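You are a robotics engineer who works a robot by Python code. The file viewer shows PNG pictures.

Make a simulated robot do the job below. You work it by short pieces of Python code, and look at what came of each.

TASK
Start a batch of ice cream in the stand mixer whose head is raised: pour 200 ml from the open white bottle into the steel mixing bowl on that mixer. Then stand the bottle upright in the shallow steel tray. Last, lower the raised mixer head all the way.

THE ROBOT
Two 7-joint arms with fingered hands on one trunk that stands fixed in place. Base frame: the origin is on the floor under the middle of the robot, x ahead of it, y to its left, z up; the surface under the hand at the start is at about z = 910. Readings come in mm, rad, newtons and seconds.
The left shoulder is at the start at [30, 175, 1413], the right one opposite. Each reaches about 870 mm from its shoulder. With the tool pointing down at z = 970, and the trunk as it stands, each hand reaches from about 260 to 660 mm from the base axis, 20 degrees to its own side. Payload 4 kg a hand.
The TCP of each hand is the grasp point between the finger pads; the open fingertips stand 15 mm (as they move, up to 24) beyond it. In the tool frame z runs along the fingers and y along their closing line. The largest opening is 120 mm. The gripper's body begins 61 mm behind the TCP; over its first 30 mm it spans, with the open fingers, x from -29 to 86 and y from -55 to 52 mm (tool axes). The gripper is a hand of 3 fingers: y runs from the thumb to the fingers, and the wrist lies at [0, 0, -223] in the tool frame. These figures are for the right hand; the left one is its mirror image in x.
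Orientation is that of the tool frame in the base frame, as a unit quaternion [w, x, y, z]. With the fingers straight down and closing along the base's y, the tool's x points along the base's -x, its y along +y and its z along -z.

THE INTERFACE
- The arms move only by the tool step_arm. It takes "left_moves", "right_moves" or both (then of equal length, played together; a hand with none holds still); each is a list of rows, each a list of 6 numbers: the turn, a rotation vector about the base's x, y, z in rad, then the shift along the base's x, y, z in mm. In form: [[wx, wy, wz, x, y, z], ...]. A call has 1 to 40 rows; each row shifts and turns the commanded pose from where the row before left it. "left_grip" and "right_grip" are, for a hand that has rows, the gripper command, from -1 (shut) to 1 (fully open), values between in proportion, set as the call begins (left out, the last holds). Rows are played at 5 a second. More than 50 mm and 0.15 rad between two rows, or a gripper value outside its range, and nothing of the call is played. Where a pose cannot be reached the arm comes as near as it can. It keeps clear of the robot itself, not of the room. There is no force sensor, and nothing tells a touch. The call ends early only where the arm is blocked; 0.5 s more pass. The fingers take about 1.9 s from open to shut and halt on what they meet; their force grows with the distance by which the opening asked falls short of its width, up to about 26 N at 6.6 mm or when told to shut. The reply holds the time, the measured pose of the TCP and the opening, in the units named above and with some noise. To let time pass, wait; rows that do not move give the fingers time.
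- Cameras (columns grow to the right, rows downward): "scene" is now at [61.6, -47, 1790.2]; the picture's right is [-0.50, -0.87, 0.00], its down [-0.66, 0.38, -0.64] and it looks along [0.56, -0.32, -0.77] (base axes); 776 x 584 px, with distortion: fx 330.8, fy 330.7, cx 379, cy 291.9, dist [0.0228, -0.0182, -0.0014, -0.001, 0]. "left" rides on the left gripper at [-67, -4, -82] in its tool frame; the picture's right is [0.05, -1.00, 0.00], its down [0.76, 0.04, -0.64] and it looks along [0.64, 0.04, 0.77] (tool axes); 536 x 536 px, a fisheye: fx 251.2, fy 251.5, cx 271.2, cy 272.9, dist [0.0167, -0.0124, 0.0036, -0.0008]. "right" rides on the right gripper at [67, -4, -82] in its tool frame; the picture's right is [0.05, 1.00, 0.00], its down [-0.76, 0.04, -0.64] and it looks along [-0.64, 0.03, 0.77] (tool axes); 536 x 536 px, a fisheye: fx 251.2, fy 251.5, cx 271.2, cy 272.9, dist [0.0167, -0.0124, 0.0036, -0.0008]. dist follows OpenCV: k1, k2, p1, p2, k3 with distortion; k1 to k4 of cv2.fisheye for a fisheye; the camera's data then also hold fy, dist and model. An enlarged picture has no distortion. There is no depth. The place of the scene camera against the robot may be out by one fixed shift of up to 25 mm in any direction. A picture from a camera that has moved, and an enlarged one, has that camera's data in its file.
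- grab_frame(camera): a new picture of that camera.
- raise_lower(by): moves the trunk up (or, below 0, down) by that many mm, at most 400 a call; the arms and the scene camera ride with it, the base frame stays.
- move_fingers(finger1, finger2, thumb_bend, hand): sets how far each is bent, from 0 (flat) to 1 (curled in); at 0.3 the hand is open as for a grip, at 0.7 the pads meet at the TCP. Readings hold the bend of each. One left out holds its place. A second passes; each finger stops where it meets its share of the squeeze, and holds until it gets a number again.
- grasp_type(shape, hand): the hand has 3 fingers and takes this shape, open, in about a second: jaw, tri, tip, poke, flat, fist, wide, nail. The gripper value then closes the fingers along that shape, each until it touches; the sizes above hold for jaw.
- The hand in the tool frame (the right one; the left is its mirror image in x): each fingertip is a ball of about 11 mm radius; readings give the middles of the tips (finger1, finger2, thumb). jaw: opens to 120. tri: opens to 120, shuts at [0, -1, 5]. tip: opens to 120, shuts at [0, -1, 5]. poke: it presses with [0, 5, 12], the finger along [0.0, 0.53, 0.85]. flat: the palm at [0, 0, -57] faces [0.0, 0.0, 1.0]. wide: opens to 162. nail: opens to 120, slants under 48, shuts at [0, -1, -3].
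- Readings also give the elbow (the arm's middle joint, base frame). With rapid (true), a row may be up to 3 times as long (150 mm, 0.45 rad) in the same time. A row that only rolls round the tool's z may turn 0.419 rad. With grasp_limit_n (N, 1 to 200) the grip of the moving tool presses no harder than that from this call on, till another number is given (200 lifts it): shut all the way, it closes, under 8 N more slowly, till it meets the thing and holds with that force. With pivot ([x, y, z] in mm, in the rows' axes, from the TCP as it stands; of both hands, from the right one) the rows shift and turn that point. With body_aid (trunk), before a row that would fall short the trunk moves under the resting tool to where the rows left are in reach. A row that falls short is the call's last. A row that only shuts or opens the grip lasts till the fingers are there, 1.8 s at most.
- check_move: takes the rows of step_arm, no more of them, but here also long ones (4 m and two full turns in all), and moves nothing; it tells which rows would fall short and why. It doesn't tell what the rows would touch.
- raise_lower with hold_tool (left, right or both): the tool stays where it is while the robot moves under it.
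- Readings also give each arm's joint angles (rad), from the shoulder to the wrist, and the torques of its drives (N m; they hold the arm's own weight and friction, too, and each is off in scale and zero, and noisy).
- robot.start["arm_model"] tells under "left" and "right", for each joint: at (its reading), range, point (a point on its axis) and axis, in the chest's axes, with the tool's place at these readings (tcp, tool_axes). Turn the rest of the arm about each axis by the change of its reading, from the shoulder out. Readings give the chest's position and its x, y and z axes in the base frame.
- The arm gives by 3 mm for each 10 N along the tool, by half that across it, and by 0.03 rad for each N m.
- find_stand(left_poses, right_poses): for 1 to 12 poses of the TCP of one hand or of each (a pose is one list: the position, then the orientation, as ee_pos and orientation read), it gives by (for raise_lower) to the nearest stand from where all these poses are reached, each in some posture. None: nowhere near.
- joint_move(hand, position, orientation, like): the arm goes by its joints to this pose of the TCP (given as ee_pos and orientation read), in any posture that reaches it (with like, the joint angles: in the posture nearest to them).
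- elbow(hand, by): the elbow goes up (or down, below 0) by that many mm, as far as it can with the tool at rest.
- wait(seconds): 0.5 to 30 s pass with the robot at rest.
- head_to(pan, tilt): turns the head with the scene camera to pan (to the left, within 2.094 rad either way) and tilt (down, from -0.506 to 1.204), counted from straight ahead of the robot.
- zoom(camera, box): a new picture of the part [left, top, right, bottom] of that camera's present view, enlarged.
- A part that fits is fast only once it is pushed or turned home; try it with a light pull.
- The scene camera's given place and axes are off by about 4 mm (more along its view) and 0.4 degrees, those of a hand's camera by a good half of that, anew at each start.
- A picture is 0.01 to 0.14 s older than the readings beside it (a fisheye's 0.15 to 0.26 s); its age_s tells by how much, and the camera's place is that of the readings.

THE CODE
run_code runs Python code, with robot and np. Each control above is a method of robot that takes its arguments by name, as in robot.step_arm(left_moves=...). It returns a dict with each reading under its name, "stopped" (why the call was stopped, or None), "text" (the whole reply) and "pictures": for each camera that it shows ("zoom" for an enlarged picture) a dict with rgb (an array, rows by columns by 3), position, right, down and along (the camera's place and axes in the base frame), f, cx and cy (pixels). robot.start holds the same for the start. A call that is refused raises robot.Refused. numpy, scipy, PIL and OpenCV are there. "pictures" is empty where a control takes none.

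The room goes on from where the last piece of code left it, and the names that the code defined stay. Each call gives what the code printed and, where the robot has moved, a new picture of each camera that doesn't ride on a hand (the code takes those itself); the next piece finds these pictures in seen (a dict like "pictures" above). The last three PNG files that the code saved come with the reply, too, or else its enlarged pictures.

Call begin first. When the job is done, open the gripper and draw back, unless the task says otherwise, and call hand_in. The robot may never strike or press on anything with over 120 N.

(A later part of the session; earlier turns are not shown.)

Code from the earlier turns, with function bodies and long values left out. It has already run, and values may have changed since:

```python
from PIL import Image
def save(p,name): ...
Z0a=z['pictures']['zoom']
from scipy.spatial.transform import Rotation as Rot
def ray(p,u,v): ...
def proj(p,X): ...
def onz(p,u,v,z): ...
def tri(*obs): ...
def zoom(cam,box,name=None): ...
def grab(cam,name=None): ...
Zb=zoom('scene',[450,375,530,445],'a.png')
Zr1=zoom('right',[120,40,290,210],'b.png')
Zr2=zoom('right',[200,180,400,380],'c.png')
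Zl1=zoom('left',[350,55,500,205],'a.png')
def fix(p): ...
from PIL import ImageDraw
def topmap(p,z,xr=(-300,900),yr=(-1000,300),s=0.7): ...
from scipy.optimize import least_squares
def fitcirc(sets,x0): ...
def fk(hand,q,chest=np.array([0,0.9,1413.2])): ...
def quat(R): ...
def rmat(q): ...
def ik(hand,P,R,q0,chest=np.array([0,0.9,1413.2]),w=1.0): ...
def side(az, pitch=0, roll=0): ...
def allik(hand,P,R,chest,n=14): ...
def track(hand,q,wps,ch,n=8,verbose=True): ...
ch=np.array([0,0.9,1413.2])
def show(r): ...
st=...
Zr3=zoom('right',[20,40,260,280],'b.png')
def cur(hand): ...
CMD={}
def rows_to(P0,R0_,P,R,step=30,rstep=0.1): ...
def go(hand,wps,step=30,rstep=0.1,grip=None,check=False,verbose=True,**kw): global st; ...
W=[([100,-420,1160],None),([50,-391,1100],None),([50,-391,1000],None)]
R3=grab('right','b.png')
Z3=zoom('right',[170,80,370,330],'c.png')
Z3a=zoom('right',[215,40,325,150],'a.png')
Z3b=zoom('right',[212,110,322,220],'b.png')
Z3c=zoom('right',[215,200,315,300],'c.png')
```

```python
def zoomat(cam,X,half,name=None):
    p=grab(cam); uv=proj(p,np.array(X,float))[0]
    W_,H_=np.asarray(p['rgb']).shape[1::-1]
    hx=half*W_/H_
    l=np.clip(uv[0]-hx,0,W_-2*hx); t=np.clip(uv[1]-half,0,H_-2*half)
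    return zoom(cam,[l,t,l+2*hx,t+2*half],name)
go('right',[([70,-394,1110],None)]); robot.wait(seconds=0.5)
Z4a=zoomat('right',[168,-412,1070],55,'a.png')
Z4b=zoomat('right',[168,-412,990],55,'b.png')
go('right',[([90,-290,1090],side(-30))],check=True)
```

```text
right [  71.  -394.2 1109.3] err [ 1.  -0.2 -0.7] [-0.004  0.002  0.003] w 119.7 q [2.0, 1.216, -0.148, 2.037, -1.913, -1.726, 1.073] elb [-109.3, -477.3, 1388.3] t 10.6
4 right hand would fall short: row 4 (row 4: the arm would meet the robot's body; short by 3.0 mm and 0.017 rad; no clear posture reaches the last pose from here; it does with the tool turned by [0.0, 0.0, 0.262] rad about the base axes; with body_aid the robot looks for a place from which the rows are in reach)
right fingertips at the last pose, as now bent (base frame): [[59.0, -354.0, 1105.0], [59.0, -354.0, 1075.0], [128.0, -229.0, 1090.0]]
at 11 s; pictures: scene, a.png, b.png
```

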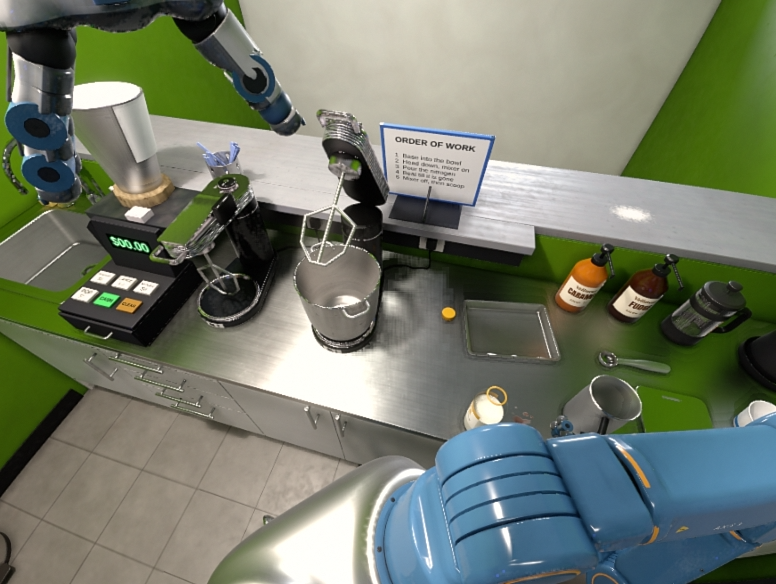

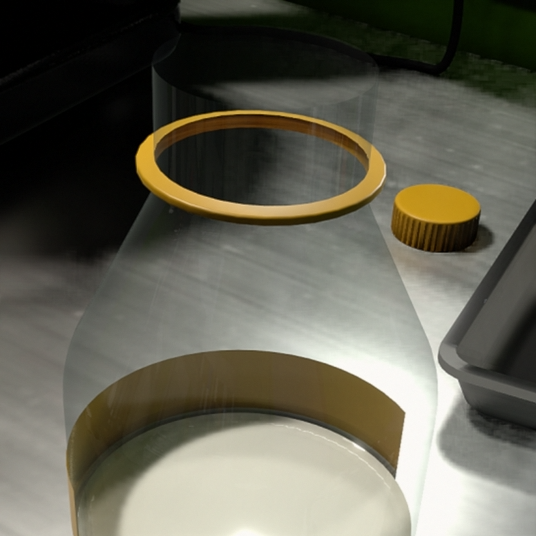

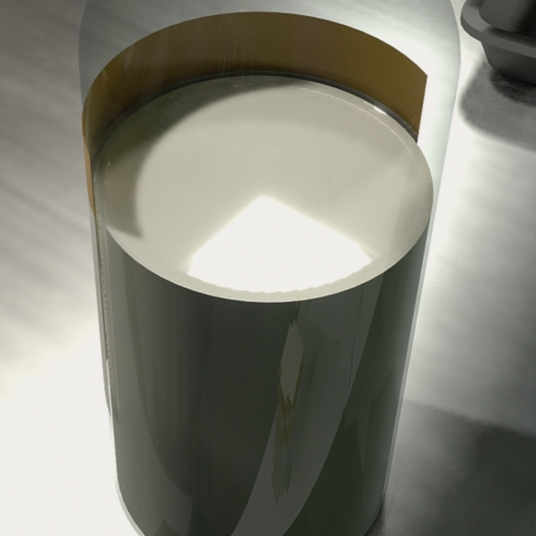

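```python
from scipy.ndimage import map_coordinates, gaussian_filter
def circ(c,r,n=120,a0=0,a1=360):
    a=np.radians(np.linspace(a0,a1,n,endpoint=False)); return np.stack([c[0]+r*np.cos(a),c[1]+r*np.sin(a),np.full(n,c[2])],1)
def pixres(p,pts,c,r):
    uv=proj(p,circ(c,r,1440)); out=[]
    for q in pts:
        d=uv-np.array(q); i=np.argmin((d**2).sum(1)); t=uv[(i+1)%1440]-uv[i-1]; t/=np.linalg.norm(t); out.append(d[i,0]*t[1]-d[i,1]*t[0])
    return np.array(out)
def fitc(sets,x0,fixed={}):
    x0=np.array(x0,float); free=[i for i in range(4) if i not in fixed]
    def full(y):
        x=x0.copy(); x[free]=y
        for i,v in fixed.items(): x[i]=v
        return x
    s=least_squares(lambda y:np.concatenate([pixres(p,pts,full(y)[:3],full(y)[3]) for p,pts in sets]),x0[free],loss='soft_l1',diff_step=1e-5)
    return full(s.x),s.fun
def edges(p,x,n=60,w=6,a0=0,a1=360,thr=6):
    g=gaussian_filter(np.asarray(p['rgb']).astype(float).mean(2),0.8)
    P=circ(x[:3],x[3],n,a0,a1); uv=proj(p,P); uv2=proj(p,circ(x[:3],x[3],n,a0+.5,a1+.5)); out=[]
    for a,b in zip(uv,uv2):
        t=(b-a)/np.linalg.norm(b-a); nn=np.array([t[1],-t[0]]); s=np.arange(-w,w+.01,.25); q=a+s[:,None]*nn
        if q.min()<1 or q[:,0].max()>g.shape[1]-2 or q[:,1].max()>g.shape[0]-2: continue
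        v=np.abs(np.gradient(map_coordinates(g,[q[:,1],q[:,0]],order=3),.25)); i=v.argmax()
        if v[i]>thr and 0<i<len(s)-1: out.append(q[i])
    return out
def overlay(p,curves,name,pts=[],sc=1.5):
    im=Image.fromarray(np.asarray(p['rgb']).astype(np.uint8)); im=im.resize((int(im.width*sc),int(im.height*sc)),Image.BICUBIC); d=ImageDraw.Draw(im)
    for c in curves:
        uv=(proj(p,c)+.5)*sc
        for u,v in uv: d.point((u,v),fill=(255,0,0)); d.point((u+1,v),fill=(255,0,0))
    for u,v in pts: d.ellipse([(u+.5)*sc-1.5,(v+.5)*sc-1.5,(u+.5)*sc+1.5,(v+.5)*sc+1.5],fill=(0,255,255))
    im.save(name)
l3=[(100,272),(120,298),(200,326),(300,335),(400,328),(450,310),(461,295),(440,270),(380,247),(260,233),(160,240)]
l4=[(92,185),(130,256),(200,292),(270,302),(350,287),(415,240),(434,195),(410,130),(340,88),(260,75),(160,92)]
x,res=fitc([(Z3b,l3),(Z4b,l4)],[168,-412,1000,33]);print(x,res.round(1))
for it in range(2):
    e3=edges(Z3b,x,w=5,thr=15);e4=edges(Z4b,x,w=5,thr=10)
    x,res=fitc([(Z3b,e3),(Z4b,e4)],x);print(x,res.std(),len(e3),len(e4))
LQ=x
overlay(Z3b,[circ(x[:3],x[3])],'a.png',e3);overlay(Z4b,[circ(x[:3],x[3])],'b.png',e4)
print(fitc([(Z3b,e3)],x,{0:x[0]})[0],fitc([(Z4b,e4)],x,{0:x[0]})[0])
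```

```text
[ 165.616 -408.79  1017.953   34.556] [-0.9  0.1  1.5 -0.5 -1.8 -3.2 -3.1 -1.1  0.6 -0.3 -0.8 -0.3  0.1  0.5  1.1  0.4 -0.3  2.3  3.8  0.9 -0.8  1.9]
[ 165.216 -408.706 1018.113   34.543] 1.2501766973666937 45 49
[ 165.233 -408.623 1018.131   34.589] 1.4171566503183621 45 52
[ 165.233 -408.254 1018.155   34.378] [ 165.233 -408.872 1018.069   34.591]
at 11 s; pictures: a.png, b.png
```

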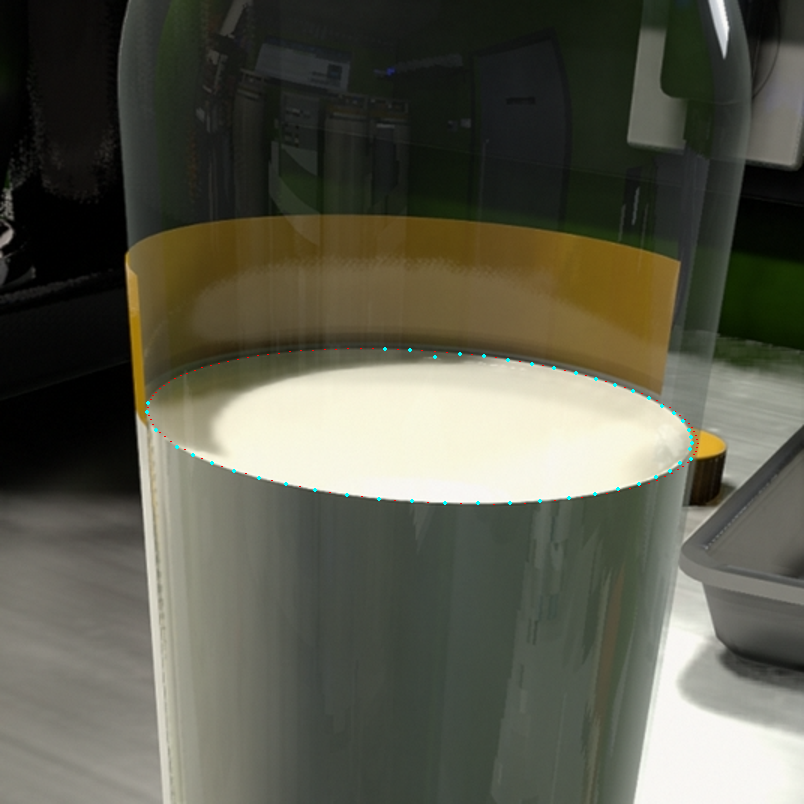

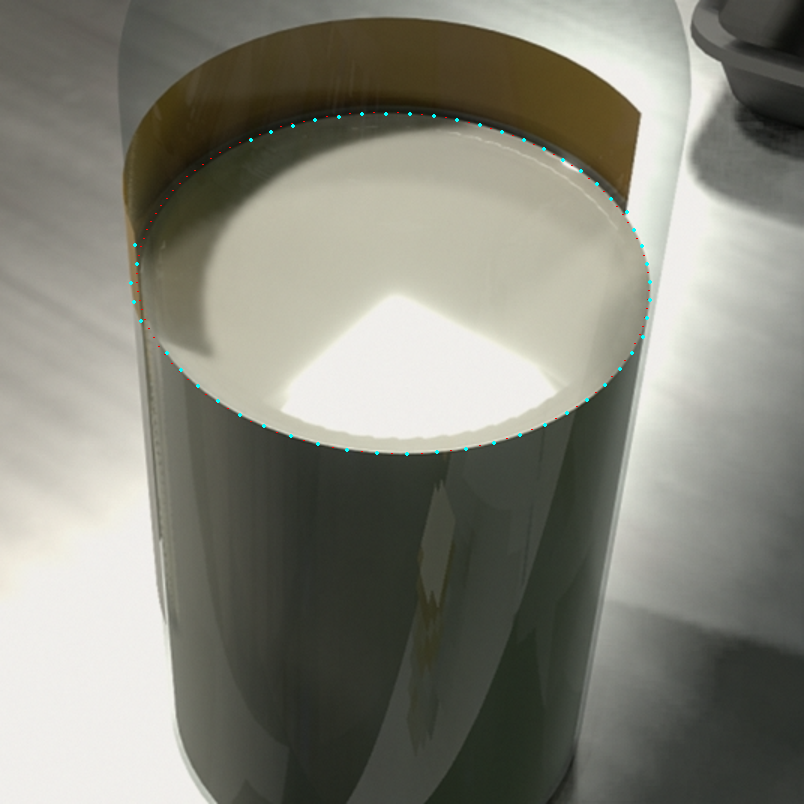

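```python
AX=LQ[:2].copy()
def sil(p,u,v,ax=None):
    ax=AX if ax is None else ax
    o,d=ray(p,u,v); t=((ax-o[:2])@d[:2])/(d[:2]@d[:2]); P=o+t*d
    return round(float(np.linalg.norm(P[:2]-ax)),1),round(float(P[2]),1)
for n,p,a,b in [('top',Z3a,(200,30),(388,45)),('neck',Z3a,(202,130),(377,135)),('ring',Z3a,(187,159),(387,175)),('neckbase',Z3a,(203,188),(371,200)),('cone',Z3a,(168,290),(394,300)),('cone2',Z3a,(140,365),(413,375)),('sh',Z3a,(131,410),(417,415)),('body',Z3b,(82,120),(491,130)),('top4',Z4a,(152,65),(379,70)),('ring4',Z4a,(135,165),(386,170)),('nb4',Z4a,(151,195),(372,205)),('sh4',Z4a,(63,385),(438,385)),('b4',Z4b,(95,250),(432,250)),('low',Z3c,(77,270),(461,270))]:
    print(n,sil(p,*a),sil(p,*b))
print('liq bottom',fitc([(Z3c,[(150,405),(200,426),(270,435),(340,429),(400,405),(430,378),(100,365)])],[*AX,912,34.5],{0:AX[0],1:AX[1],3:34.5}))
print('outer bottom',fitc([(Z3c,[(150,415),(200,434),(270,443),(340,437),(400,414)])],[*AX,912,35],{0:AX[0],1:AX[1],3:35}))
print('mouth',fitc([(Z4a,[(152,65),(200,31),(265,26),(340,42),(379,70),(350,98),(265,108),(180,92)])],[*AX,1100,20],{0:AX[0]}))
print('ring top',fitc([(Z4a,[(135,160),(200,117),(265,111),(340,126),(386,168)])],[*AX,1100,20],{0:AX[0]}))
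```

```text
top (18.1, 1111.1) (17.5, 1111.3)
neck (17.9, 1098.6) (17.2, 1099.9)
ring (20.9, 1094.4) (20.1, 1094.5)
neckbase (17.7, 1090.6) (17.4, 1090.9)
cone (25.6, 1074.4) (24.9, 1075.6)
cone2 (32.6, 1061.0) (31.5, 1062.9)
sh (35.4, 1052.5) (33.9, 1055.4)
body (35.6, 1042.2) (34.5, 1044.8)
top4 (17.5, 1110.5) (17.8, 1111.8)
ring4 (20.5, 1094.2) (20.7, 1095.8)
nb4 (18.0, 1088.8) (19.1, 1089.3)
sh4 (34.8, 1052.7) (35.0, 1056.9)
b4 (34.7, 1001.4) (36.4, 1006.4)
low (35.2, 934.1) (34.7, 938.3)
liq bottom (array([ 165.233, -408.623,  921.803,   34.5  ]), array([-0.826,  0.604, -0.285,  0.576,  0.123, -1.164,  0.275]))
outer bottom (array([ 165.233, -408.623,  920.31 ,   35.   ]), array([ 0.143, -0.016, -0.776,  0.162,  0.515]))
mouth (array([ 165.233, -408.735, 1110.967,   17.622]), array([ 0.022, -0.718,  0.287, -1.198,  1.298, -1.401, -1.021,  1.376]))
ring top (array([ 165.233, -408.845, 1095.119,   20.654]), array([ 0.187, -2.079,  0.31 ,  0.929, -0.234]))
at 11 s; pictures: none, as the robot has not moved
```

```python
L1=grab('left','a.png')
uv=proj(L1,[-60,-370,1110])[0];print(uv)
Zl3=zoom('left',[uv[0]-60,uv[1]-70,uv[0]+60,uv[1]+50],'b.png')
print('cap top',fitc([(Z4a,[(393,202),(410,188),(437,184),(465,190),(481,205),(465,220),(437,224),(408,218)]),(Zr1,[(342,473),(353,462),(364,473),(353,484)]),(Zl1,[(176,268),(190,275),(178,296),(163,292)])],[484,-559,915,20]))
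print('stain',tri((Z3,455,456),(Zr1,358,232)))
```

```text
[377.276 242.836]
cap top (array([ 476.946, -551.722,  928.355,   21.602]), array([-0.488, -2.554,  0.049,  1.222,  0.173, -2.394, -0.163,  1.345,  0.8  ,  1.553,  0.439, -0.803,  5.504, -0.186, -5.077,  2.323]))
stain (array([ 121.5, -510.4,  913.8]), [2.0, 2.0])
at 11 s; pictures: a.png, b.png
```

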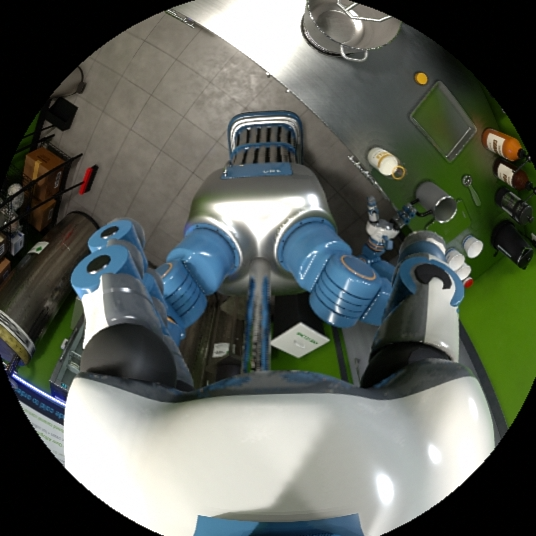

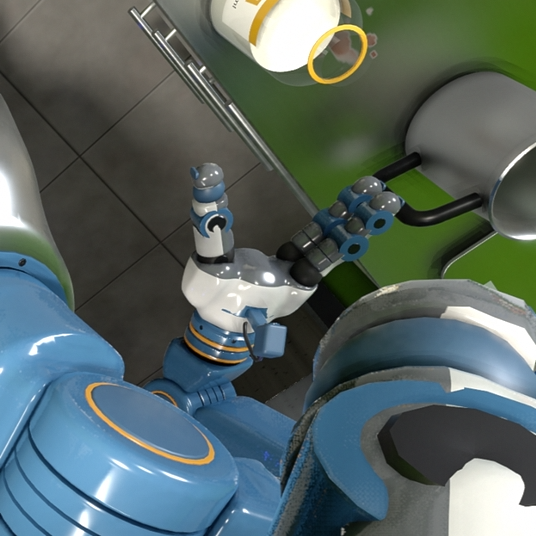

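```python
a=side(-10)[:,2]
G=np.r_[AX,1000.]
go('right',[(G-a*100,None)])
go('right',[(G-a*30,None)],step=20); robot.wait(seconds=0.5)
R5=grab('right','a.png')
Z5=zoom('right',[170,60,370,260],'b.png')
overlay(Z5,[circ(LQ[:3],LQ[3])],'b.png')
```

```text
right [  66.7 -391.  1000.8] err [-0.1  0.3  0.8] [-0.006 -0.007  0.002] w 119.7 q [1.993, 1.532, -0.113, 1.648, -1.848, -1.733, 1.155] elb [-110.6, -451.1, 1289.0] t 12.2
right [ 135.3 -402.7  999.2] err [-0.4  0.7 -0.8] [-0.003 -0.001  0.002] w 119.7 q [1.902, 1.506, -0.01, 1.735, -1.747, -1.625, 1.124] elb [-77.2, -466.2, 1292.6] t 13.6
at 14 s; pictures: scene, a.png, b.png
```

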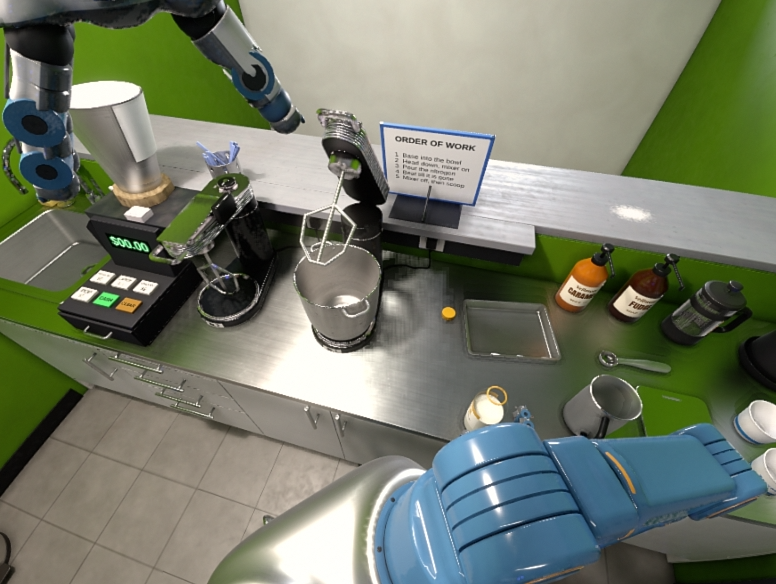

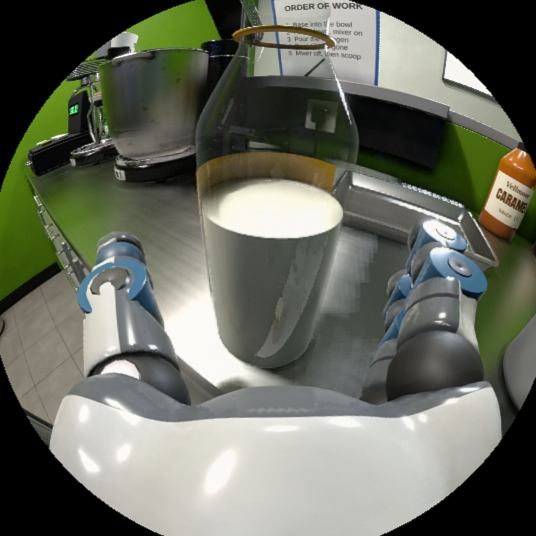

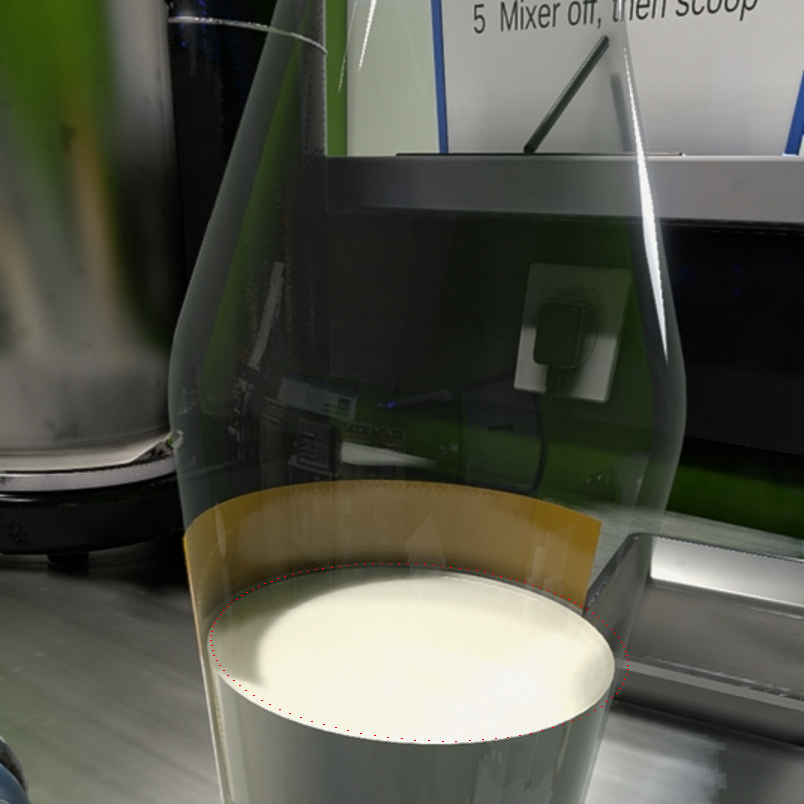

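```python
x=np.array(LQ)
l5=np.array([(208,640),(240,700),(330,733),(440,744),(540,730),(600,695),(615,665),(585,617),(500,578),(390,565),(280,578)])/1.5-.5
x5,_=fitc([(Z5,l5)],x,{0:x[0]})
e5=edges(Z5,x5,w=4,thr=15)
print(fitc([(Z5,e5)],x,{0:x[0]})[0])
x,res=fitc([(Z3b,e3),(Z4b,e4),(Z5,e5)],x);print(x,res.std())
print(fitc([(Z3b,e3),(Z5,e5)],x)[0],fitc([(Z4b,e4),(Z5,e5)],x)[0])
# label top edge as a fixed reference on the bottle
lt3=[(84,170),(130,150),(200,143),(270,144),(340,151),(400,161),(453,175)]
lt4=[(83,118),(130,52),(200,18),(260,12),(330,22),(390,47),(427,76)]
lt5=np.array([(184,540),(230,503),(300,485),(390,479),(480,487),(550,503),(601,521)])/1.5-.5
print('label top',fitc([(Z3b,lt3),(Z4b,lt4),(Z5,lt5)],[*x[:2],1035,35],{0:x[0],1:x[1]}))
Z5b=zoom('right',[205,275,335,385],'a.png')
LQ=x
```

```text
[ 165.233 -406.582 1017.658   34.457]
[ 165.21  -408.219 1018.123   34.588] 2.904777912323353
[ 163.139 -407.25  1018.716   34.041] [ 167.73  -408.821 1016.04    35.148]
label top (array([ 165.21 , -408.219, 1034.308,   35.58 ]), array([ 0.022,  0.545,  1.454,  1.455,  0.525,  0.241,  0.834, -4.636, -7.045, -0.612,  0.361,  0.534,  1.414,  3.594,  1.98 , -4.403, -3.194,
       -2.004, -2.49 , -3.872, -4.467]))
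at 14 s; pictures: a.png
```

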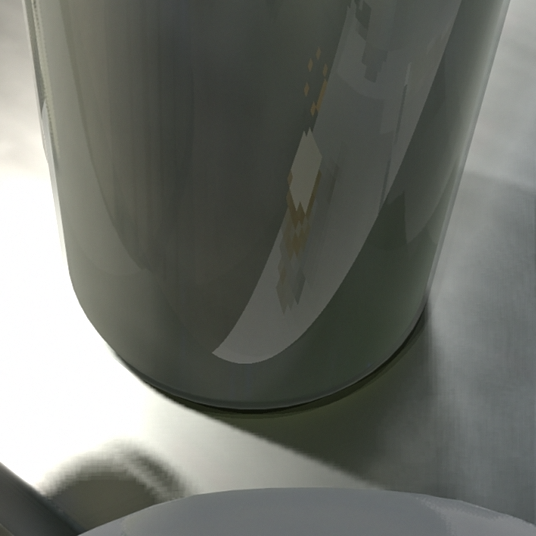

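```python
AX=np.array([165.2,-408.0]); G=np.r_[AX,1000.]
go('right',[(G+a*12,None)],step=12)
R6=grab('right','a.png')
st=robot.step_arm(right_moves=[[0]*6]*3,right_grip=0.55); print(st['right_gripper_width'],st['right_fingertips'],st['right_bend'])
R7=grab('right','b.png')
```

```text
right [ 177.9 -409.6 1000.5] err [0.9 0.5 0.5] [-0.002 -0.001  0.   ] w 119.7 q [1.838, 1.501, 0.047, 1.759, -1.674, -1.573, 1.11] elb [-55.2, -474.4, 1292.0] t 15.2
93.0 [[15.1, 57.2, 5.3], [-15.2, 56.8, 5.6], [0.0, -58.5, 3.0]] [0.39, 0.39, 0.39]
at 17 s; pictures: scene, a.png, b.png
```

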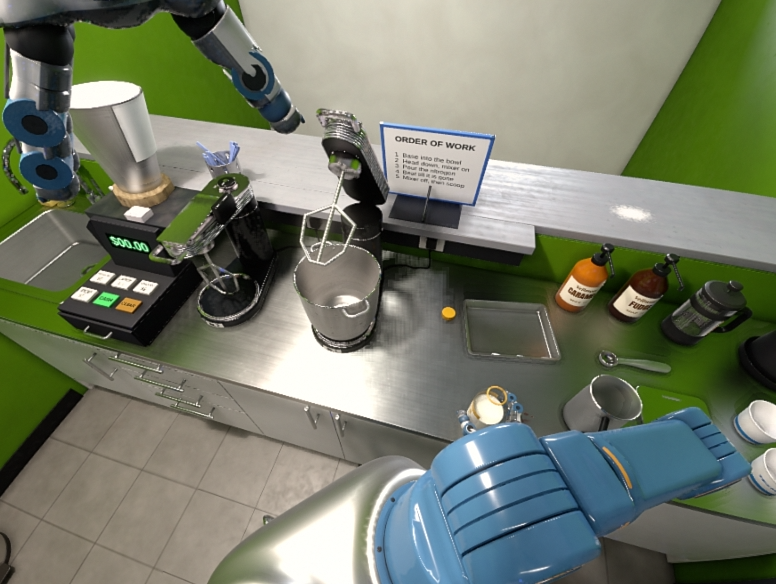

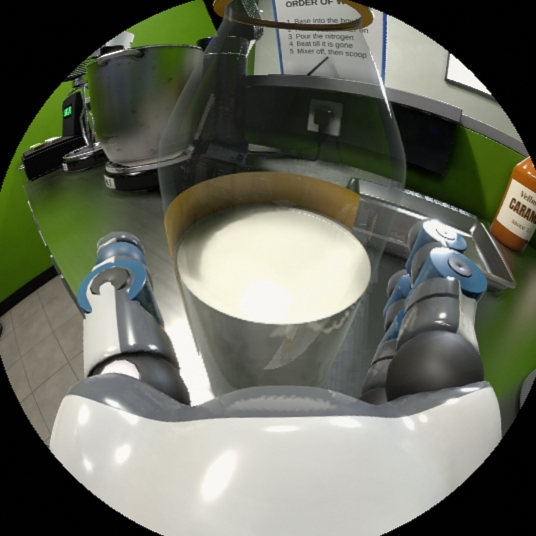

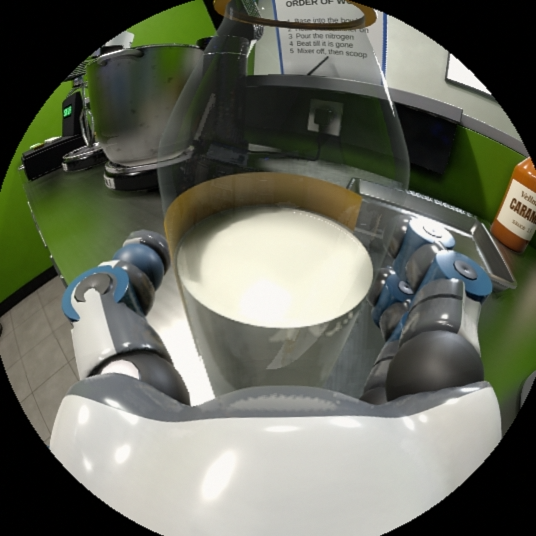

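```python
l7=[(175,262),(190,295),(230,319),(280,327),(330,318),(365,293),(373,268),(355,237),(320,216),(270,207),(220,215),(190,235)]
x7,res=fitc([(R7,l7)],LQ,{3:34.5}); e7=edges(R7,x7,w=3,thr=8); x7,res=fitc([(R7,e7)],x7,{3:34.5});print(x7,res.std())
p,Rm=cur('right'); print(Rm.T@(x7[:3]-p))
```

```text
[ 168.097 -409.115 1016.48    34.5  ] 0.4454853477701425
[16.193  1.27  -9.611]
at 17 s; pictures: none, as the robot has not moved
```

```python
Z7=zoom('right',[160,150,390,380],'a.png')
e7z=edges(Z7,x7,w=5,thr=6); 
x6,_=fitc([(R6,[(176,260),(230,316),(280,324),(330,315),(371,266),(320,216),(270,207),(220,215)])],LQ,{3:34.5}); e6=edges(R6,x6,w=3,thr=8)
def pert(p,d):
    q=dict(p); q['position']=np.array(p['position'])+d[:3]; Rr=Rot.from_rotvec(d[3:]).as_matrix()
    for k in('right','down','along'): q[k]=Rr@np.array(p[k])
    return q
views=[(Z3b,e3),(Z4b,e4),(Z5,e5),(R6,e6),(Z7,e7z)]
def f(y):
    x=y[:4]; r=[]
    for i,(p,e) in enumerate(views):
        d=y[7+6*i:13+6*i]; dd=d.copy(); dd[3:]+=y[4:7]
        r.append(pixres(pert(p,dd),e,x[:3],x[3])/0.7); r.append(d/np.array([.6,.6,.6,.002,.002,.002]))
    r.append(y[4:7]/0.004)
    return np.concatenate(r)
y0=np.r_[LQ,np.zeros(3+6*len(views))]
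s=least_squares(f,y0,loss='soft_l1',x_scale=np.r_[1,1,1,1,[.003]*3,([1,1,1,.003,.003,.003]*len(views))])
C=np.linalg.inv(s.jac.T@s.jac); print(s.x[:7],np.sqrt(np.diag(C))[:4]); print(s.x[7:].reshape(-1,6))
for p,e in views: print(p['position'],p['along'],fitc([(p,e)],LQ,{3:34.3})[0])
```

```text
[ 170.077 -409.28  1015.969   35.408    0.      -0.001   -0.   ] [0.516 0.58  0.66  0.172]
[[-1.15   0.056 -0.441  0.001  0.002 -0.   ]
 [ 0.37   0.134 -0.115 -0.    -0.005  0.   ]
 [ 2.009 -1.692 -0.94  -0.007 -0.001 -0.001]
 [-1.368  0.047  0.709  0.001 -0.    -0.   ]
 [ 0.202  0.399  1.01   0.     0.002  0.   ]]
[ -29.5 -372.9 1068.3] [ 0.749 -0.167 -0.641] [ 164.789 -408.174 1018.269   34.3  ]
[ -10.5 -377.3 1175.8] [ 0.748 -0.168 -0.642] [ 163.754 -408.606 1019.396   34.3  ]
[  54.9 -384.4 1066.3] [ 0.749 -0.168 -0.64 ] [ 164.731 -406.481 1017.879   34.3  ]
[  97.1 -392.1 1066.3] [ 0.749 -0.167 -0.641] [ 169.1   -408.835 1016.728   34.3  ]
[  97.  -392.1 1066.2] [ 0.749 -0.167 -0.641] [ 167.616 -409.157 1016.671   34.3  ]
at 17 s; pictures: a.png
```

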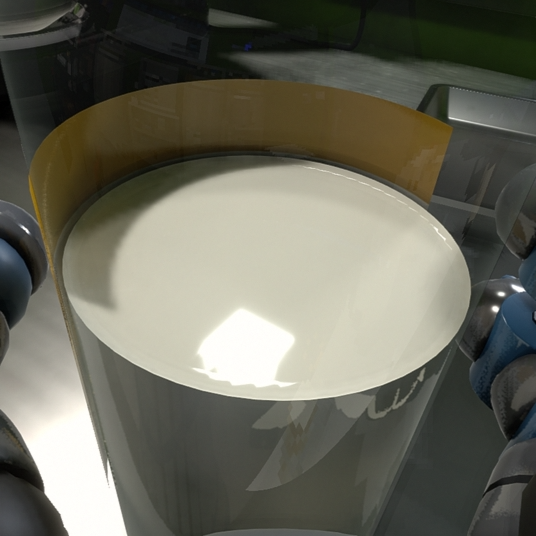

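```python
Zb2=zoom('scene',[450,375,530,445],'a.png')
print(Zb['position'],Zb2['position'],Zb2['along'])
im=np.asarray(Zb['rgb']).astype(float)*.5+np.asarray(Zb2['rgb'])*.5
Image.fromarray(im.astype(np.uint8)).save('b.png')
ps=[]
for i in range(6):
    st=robot.wait(seconds=0.5); ps.append(st['right_ee_pos']+st['right_orientation'])
print(np.array(ps))
```

```text
[  61.6  -47.  1790.2] [  61.4  -47.1 1790.2] [ 0.556 -0.322 -0.766]
[[ 177.8   -409.6   1000.3      0.062    0.704   -0.06     0.705]
 [ 177.8   -409.6   1000.3      0.062    0.704   -0.06     0.705]
 [ 177.8   -409.6   1000.3      0.062    0.704   -0.06     0.705]
 [ 177.8   -409.6   1000.3      0.062    0.704   -0.059    0.705]
 [ 177.8   -409.6   1000.3      0.062    0.704   -0.059    0.705]
 [ 177.8   -409.6   1000.3      0.063    0.704   -0.061    0.705]]
at 20 s; pictures: scene, a.png, b.png
```

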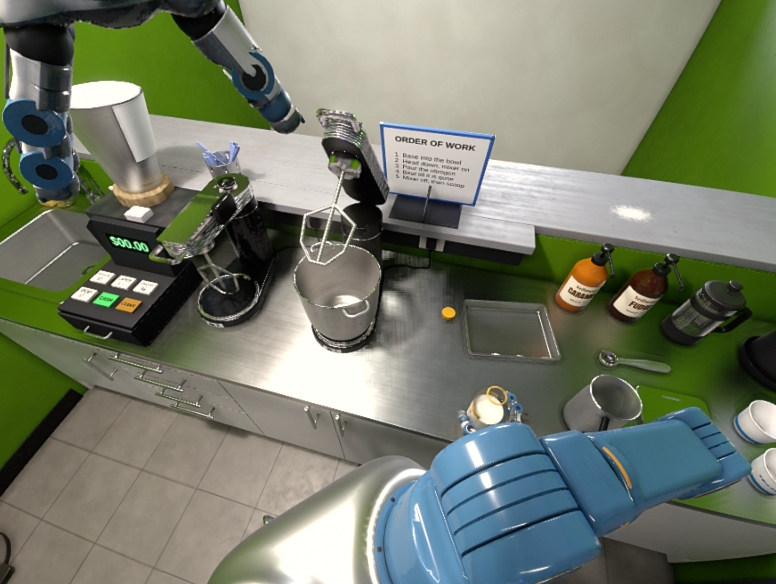

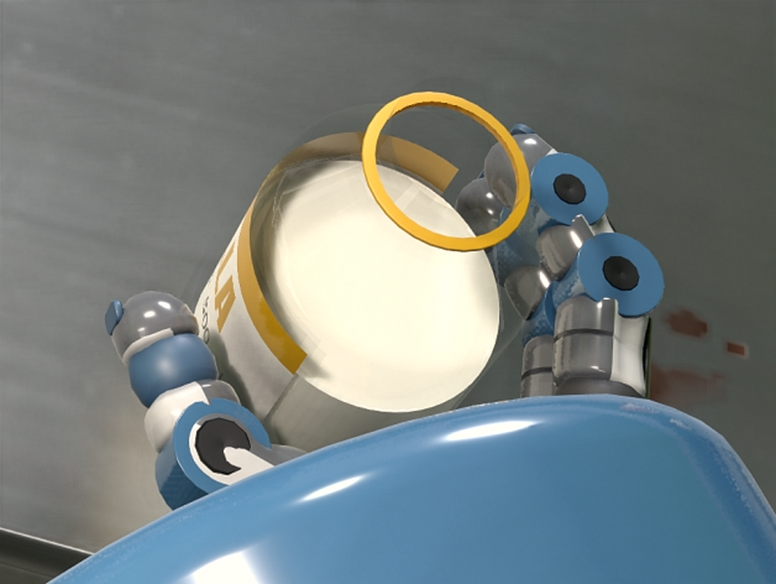

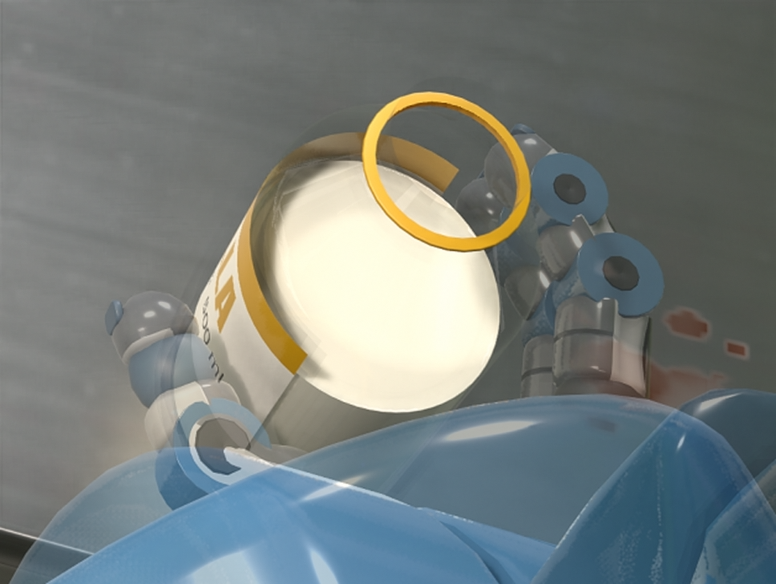

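```python
uv=proj(L1,[167,-408,1030])[0]
Zl4=zoom('left',[uv[0]-22,uv[1]-22,uv[0]+22,uv[1]+22],'a.png')
lb=[(305,372),(350,402),(405,412),(460,393),(492,350),(499,300),(490,255),(440,197),(345,159)]
xb,res=fitc([(fix(Zb),lb)],LQ,{2:1017});print(xb,res)
eb=edges(fix(Zb),xb,w=4,thr=15);print(fitc([(fix(Zb),eb)],xb,{2:1017})[0],len(eb))
overlay(Zl4,[circ([167,-408,1017],35)],'a.png')
```

```text
[ 164.503 -401.206 1017.      34.779] [-4.048  0.044  1.564  0.694 -1.091 -0.796  2.382 -1.402  0.871]
[ 164.424 -400.825 1017.      34.889] 38
at 20 s; pictures: a.png
```

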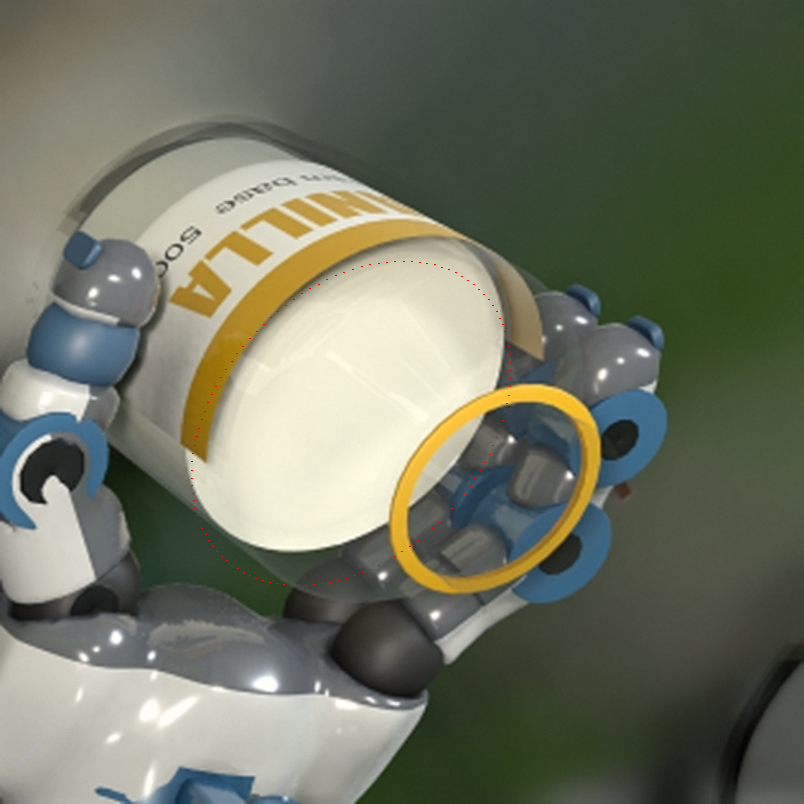

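```python
ll=np.array([(193,470),(225,528),(290,551),(360,537),(440,483),(490,405),(506,335),(490,280),(450,245)])/1.5-.5
xl,res=fitc([(Zl4,ll)],LQ,{2:1017});print(xl,res)
el=edges(Zl4,xl,w=4,thr=10,a0=120,a1=360);print(fitc([(Zl4,el)],xl,{2:1017})[0],len(el))
go('right',[(G+a*18,None)],step=6)
st=robot.step_arm(right_moves=[[0]*6]*4,right_grip=0.3); print(st['right_gripper_width'],st['right_fingertips'],st['right_bend'])
st=robot.step_arm(right_moves=[[0]*6]*8,right_grip=-1,grasp_limit_n=7); print(st['right_gripper_width'],st['right_fingertips'],st['right_bend'])
st=robot.wait(seconds=1); print(st['right_gripper_width'],st['right_fingertips'],st['right_bend'])
R8=grab('right','b.png')
Zl5=zoom('left',[uv[0]-26,uv[1]-22,uv[0]+26,uv[1]+30],'a.png')
```

```text
[ 174.045 -405.184 1017.      34.124] [ 0.126  0.539 -0.383 -0.747  0.17  -0.325  1.406  0.427 -1.332]
[ 174.646 -404.435 1017.      34.606] 55
right [ 183.  -410.2  999.6] err [ 0.1  0.9 -0.4] [-0.004 -0.001  0.003] w 92.9 q [1.829, 1.501, 0.056, 1.758, -1.663, -1.566, 1.11] elb [-51.6, -475.0, 1289.8] t 20.5
78.0 [[15.2, 48.6, 5.5], [-14.9, 48.6, 4.9], [-0.4, -51.3, 3.9]] [0.44, 0.44, 0.43]
59.7 [[15.3, 39.9, 6.0], [-15.4, 40.1, 5.4], [0.5, -41.8, 3.2]] [0.5, 0.5, 0.5]
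59.7 [[15.3, 39.9, 6.0], [-15.4, 40.1, 5.4], [0.5, -41.8, 3.2]] [0.5, 0.5, 0.5]
at 26 s; pictures: scene, b.png, a.png
```

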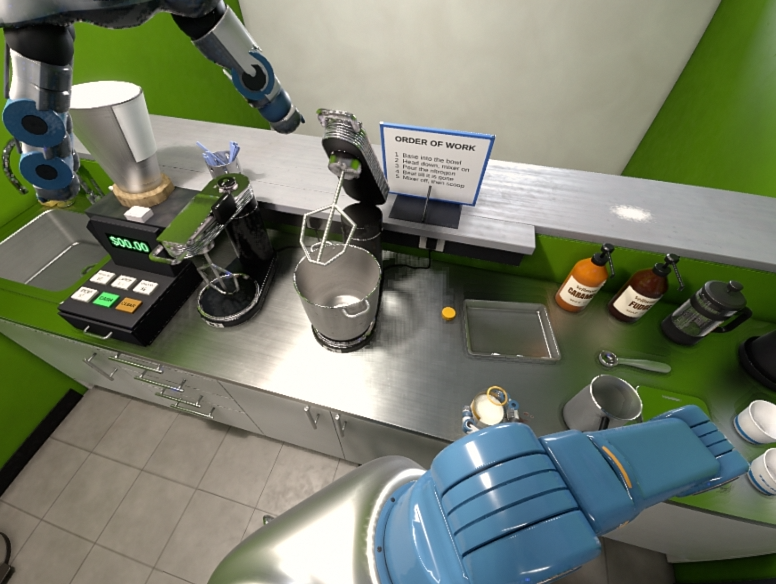

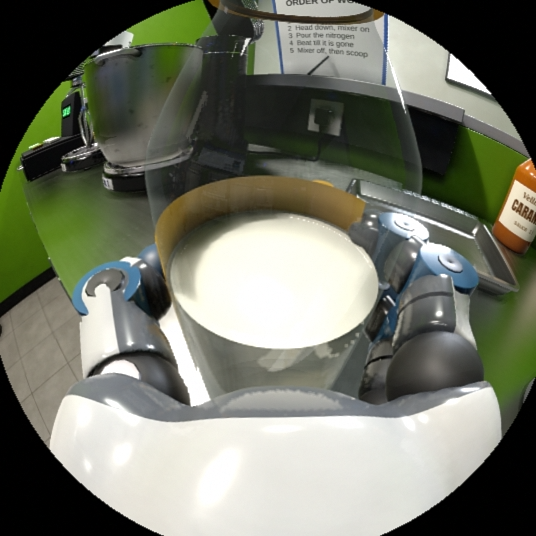

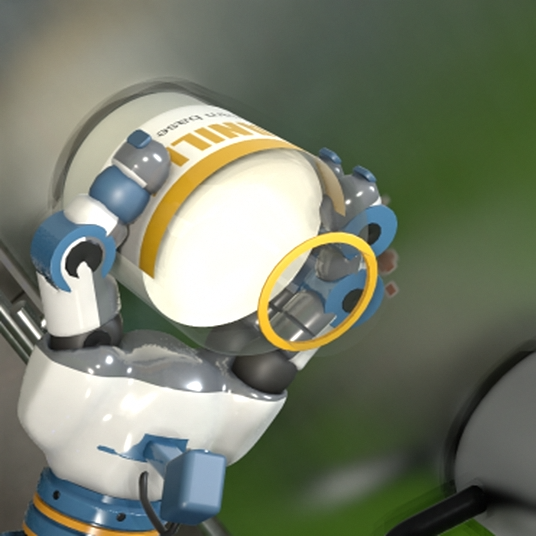

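```python
st=robot.step_arm(right_moves=[[0]*6]*5,right_grip=-1,grasp_limit_n=22); print(st['right_gripper_width'],st['right_fingertips'],st['right_bend'],st['right_joint torques'])
robot.wait(seconds=1)
Z8=zoom('right',[140,150,400,410],'a.png'); st8=robot.wait(seconds=0.5)
P,Rc=CMD['right']
go('right',[(P+[0,0,20],None)],step=5)
go('right',[(P+[0,0,70],None)],step=12)
st=robot.wait(seconds=1.5); print(st['right_gripper_width'],st['right_fingertips'],st['right_joint torques'])
Z9=zoom('right',[140,150,400,410],'b.png'); st9=st
R9=grab('right','c.png')
```

```text
57.7 [[15.3, 38.3, 4.6], [-15.0, 38.8, 4.5], [0.6, -40.4, 3.1]] [0.51, 0.51, 0.5] [1.68, -8.88, -0.4, 3.36, -0.26, -1.2, 0.08]
right [ 181.5 -412.5 1019.4] err [-1.4 -1.4 -0.6] [-0.003 -0.001  0.005] w 57.5 q [1.833, 1.443, 0.052, 1.838, -1.665, -1.567, 1.087] elb [-54.5, -483.3, 1307.7] t 29.4
right [ 183.8 -411.2 1069.1] err [ 0.9 -0.1 -0.9] [-0.002 -0.001  0.   ] w 57.4 q [1.838, 1.302, 0.047, 2.019, -1.665, -1.571, 1.045] elb [-56.1, -491.3, 1355.3] t 30.9
57.4 [[15.3, 38.3, 4.6], [-14.6, 38.7, 4.7], [0.6, -40.4, 3.1]] [1.17, -9.45, 1.02, 5.2, -0.86, -1.91, 0.1]
at 32 s; pictures: scene, a.png, b.png, c.png
```

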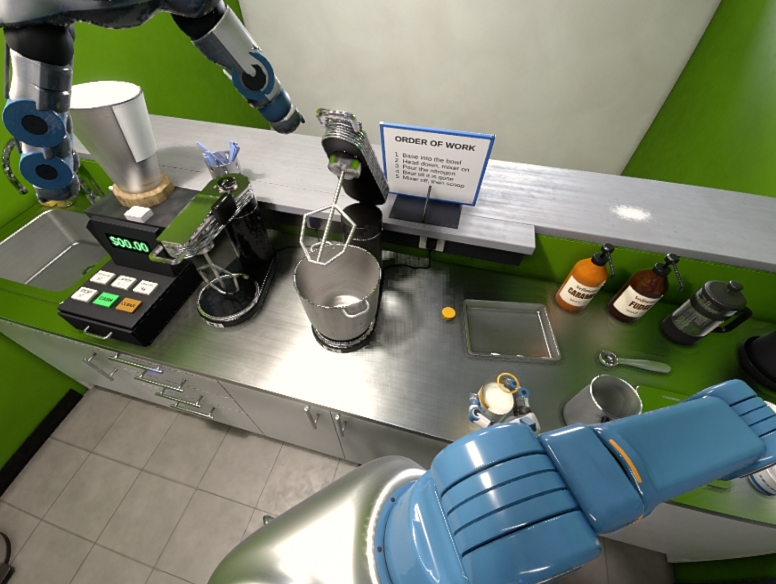

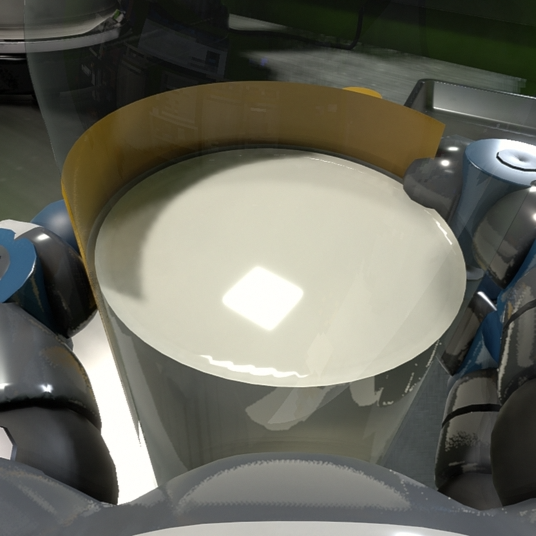

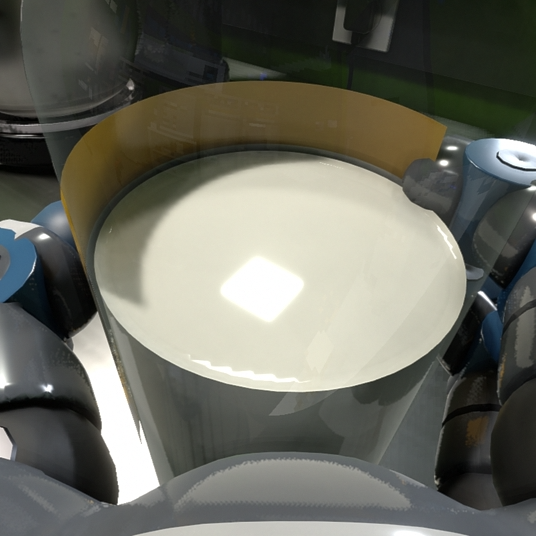

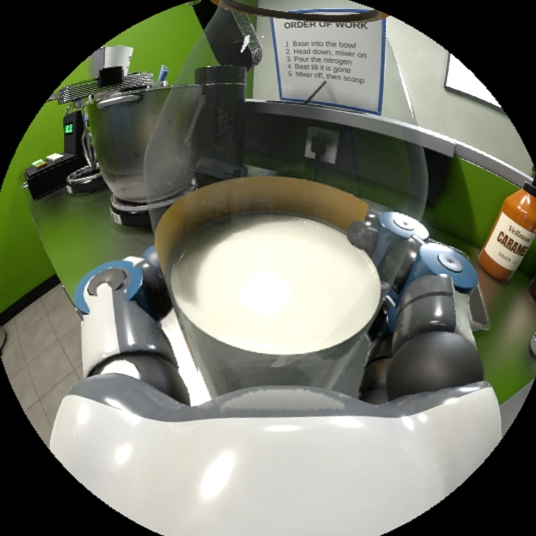

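```python
def sideL(az,pitch=0,roll=0):
    R=side(az,pitch,0); R=R@np.diag([-1,-1,1.])
    return Rot.from_rotvec(-R[:,2]*np.radians(roll)).as_matrix()@R
S1=fix(robot.start['pictures']['scene'])
print('mixer2 handle',tri((S1,152,257),(Zr3,118,354)))
print('mixer1 handle',tri((fix(Z0a),238,45),(Zr2,243,493)))
for P,az in (([400,30,1260],-55),([380,0,1260],-60)):
    print(P)
    for q in allik('left',P,sideL(az),ch,12): print('  ',q.round(2),fk('left',q,ch)[2][3].round(),fk('left',q,ch)[2][5].round())
```

```text
mixer2 handle (array([ 801.6,  129.8, 1234.8]), [8.7, 8.7])
mixer1 handle (array([ 690.2, -280.1, 1506.6]), [1.5, 1.5])
[400, 30, 1260]
   [-0.18  1.02 -0.51  2.44 -1.09 -1.78  1.35] [ 328.  193. 1564.] [ 272.  212. 1260.]
   [ 0.86  1.02  0.51  2.44 -1.28 -0.91  1.01] [ 238.  430. 1477.] [ 272.  212. 1260.]
   [ 0.67  0.95  0.32  2.44  1.87  1.09 -2.07] [ 265.  393. 1511.] [ 272.  212. 1260.]
   [-1.83 -1.41 -2.2   2.44  1.99  0.33 -2.5 ] [ 142.  482. 1337.] [ 272.  212. 1260.]
   [ 0.48  0.91  0.13  2.44 -1.24 -1.25  1.13] [ 286.  355. 1534.] [ 272.  212. 1260.]
   [ 0.38  0.91  0.04  2.44  1.91  1.32 -1.99] [ 294.  335. 1543.] [ 272.  212. 1260.]
   [ 1.49  1.7   1.11  2.44  0.41 -0.13 -1.04] [  88.  460. 1246.] [ 272.  212. 1260.]
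   [ 0.7   0.96  0.35  2.44 -1.27 -1.06  1.06] [ 261.  400. 1505.] [ 272.  212. 1260.]
   [-0.38  1.15 -0.71  2.44  2.15  1.99 -1.66] [ 331.  124. 1550.] [ 272.  212. 1260.]
   [ 1.    1.1   0.64  2.44  1.85  0.76 -2.19] [ 216.  452. 1447.] [ 272.  212. 1260.]
[380, 0, 1260]
   [ 0.6   0.98  0.31  2.45  1.87  1.07 -2.09] [ 279.  378. 1507.] [ 269.  193. 1260.]
   [ 1.38  1.61  1.03  2.45 -0.42 -0.13 -0.18] [ 123.  465. 1273.] [ 269.  193. 1260.]
   [ 0.45  0.95  0.17  2.45  1.88  1.2  -2.05] [ 294.  348. 1527.] [ 269.  193. 1260.]
   [ 0.45  0.95  0.17  2.45 -1.26 -1.2   1.09] [ 294.  348. 1527.] [ 269.  193. 1260.]
   [ 0.43  0.95  0.15  2.45  1.89  1.22 -2.04] [ 296.  343. 1529.] [ 269.  193. 1260.]
   [ 0.13  0.95 -0.14  2.45  1.93  1.46 -1.95] [ 317.  273. 1555.] [ 269.  193. 1260.]
   [ 0.35  0.94  0.07  2.45 -1.25 -1.29  1.12] [ 303.  325. 1538.] [ 269.  193. 1260.]
   [ 0.38  0.94  0.1   2.45  1.89  1.26 -2.03] [ 300.  332. 1534.] [ 269.  193. 1260.]
   [ 0.35  0.94  0.07  2.45  1.9   1.28 -2.02] [ 303.  325. 1537.] [ 269.  193. 1260.]
at 32 s; pictures: none, as the robot has not moved
```

```python
PL=np.array([400,90,1330.]); RL=sideL(-55)
q,e=ik('left',PL,RL,np.array([0.8,0.9,0.4,2.4,-1.27,-1.0,1.06]),ch); print(q,e,fk('left',q,ch)[2][3])
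try:
    st=robot.joint_move(hand='left',position=PL.tolist(),orientation=quat(RL),like=[float(v) for v in q]); show(st); CMD['left']=(PL,RL)
except robot.Refused as e: print('refused',e)
robot.wait(seconds=0.5)
L2=grab('left','a.png')
```

```text
[ 0.861  0.633  0.438  2.49  -1.453 -1.026  1.399] 0.00418820609201563 [ 186.556  411.088 1592.837]
stopped None t 36.6
left [399.0, 89.2, 1330.6] [0.626, 0.326, 0.629, -0.326] w 119.9 q [0.846, 0.621, 0.417, 2.492, -1.454, -1.038, 1.408] elb [189.6, 406.6, 1595.5]
right [183.6, -411.2, 1068.9] [0.063, 0.703, -0.061, 0.706] w 57.7 q [1.838, 1.302, 0.047, 2.019, -1.665, -1.571, 1.045] elb [-56.1, -491.3, 1355.3]
chest [-0.1, -0.7, 1413.3]
at 37 s; pictures: scene, a.png
```

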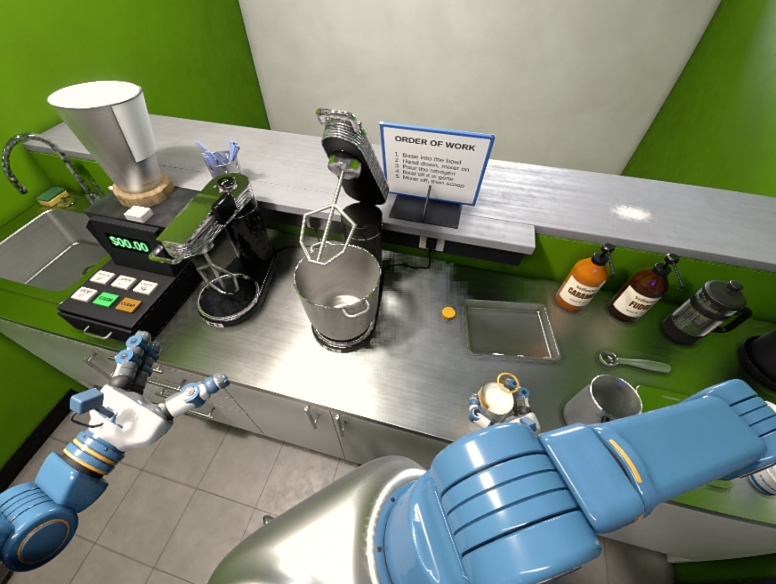

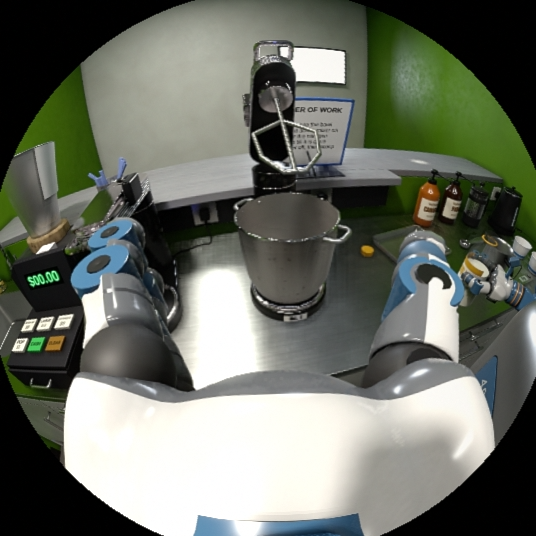

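```python
Zl6=zoom('left',[220,150,370,300],'a.png')
Zl7=zoom('left',[205,30,355,180],'b.png')
Zr9=zoom('right',[70,60,220,210],'c.png')
```

```text
at 37 s; pictures: a.png, b.png, c.png
```

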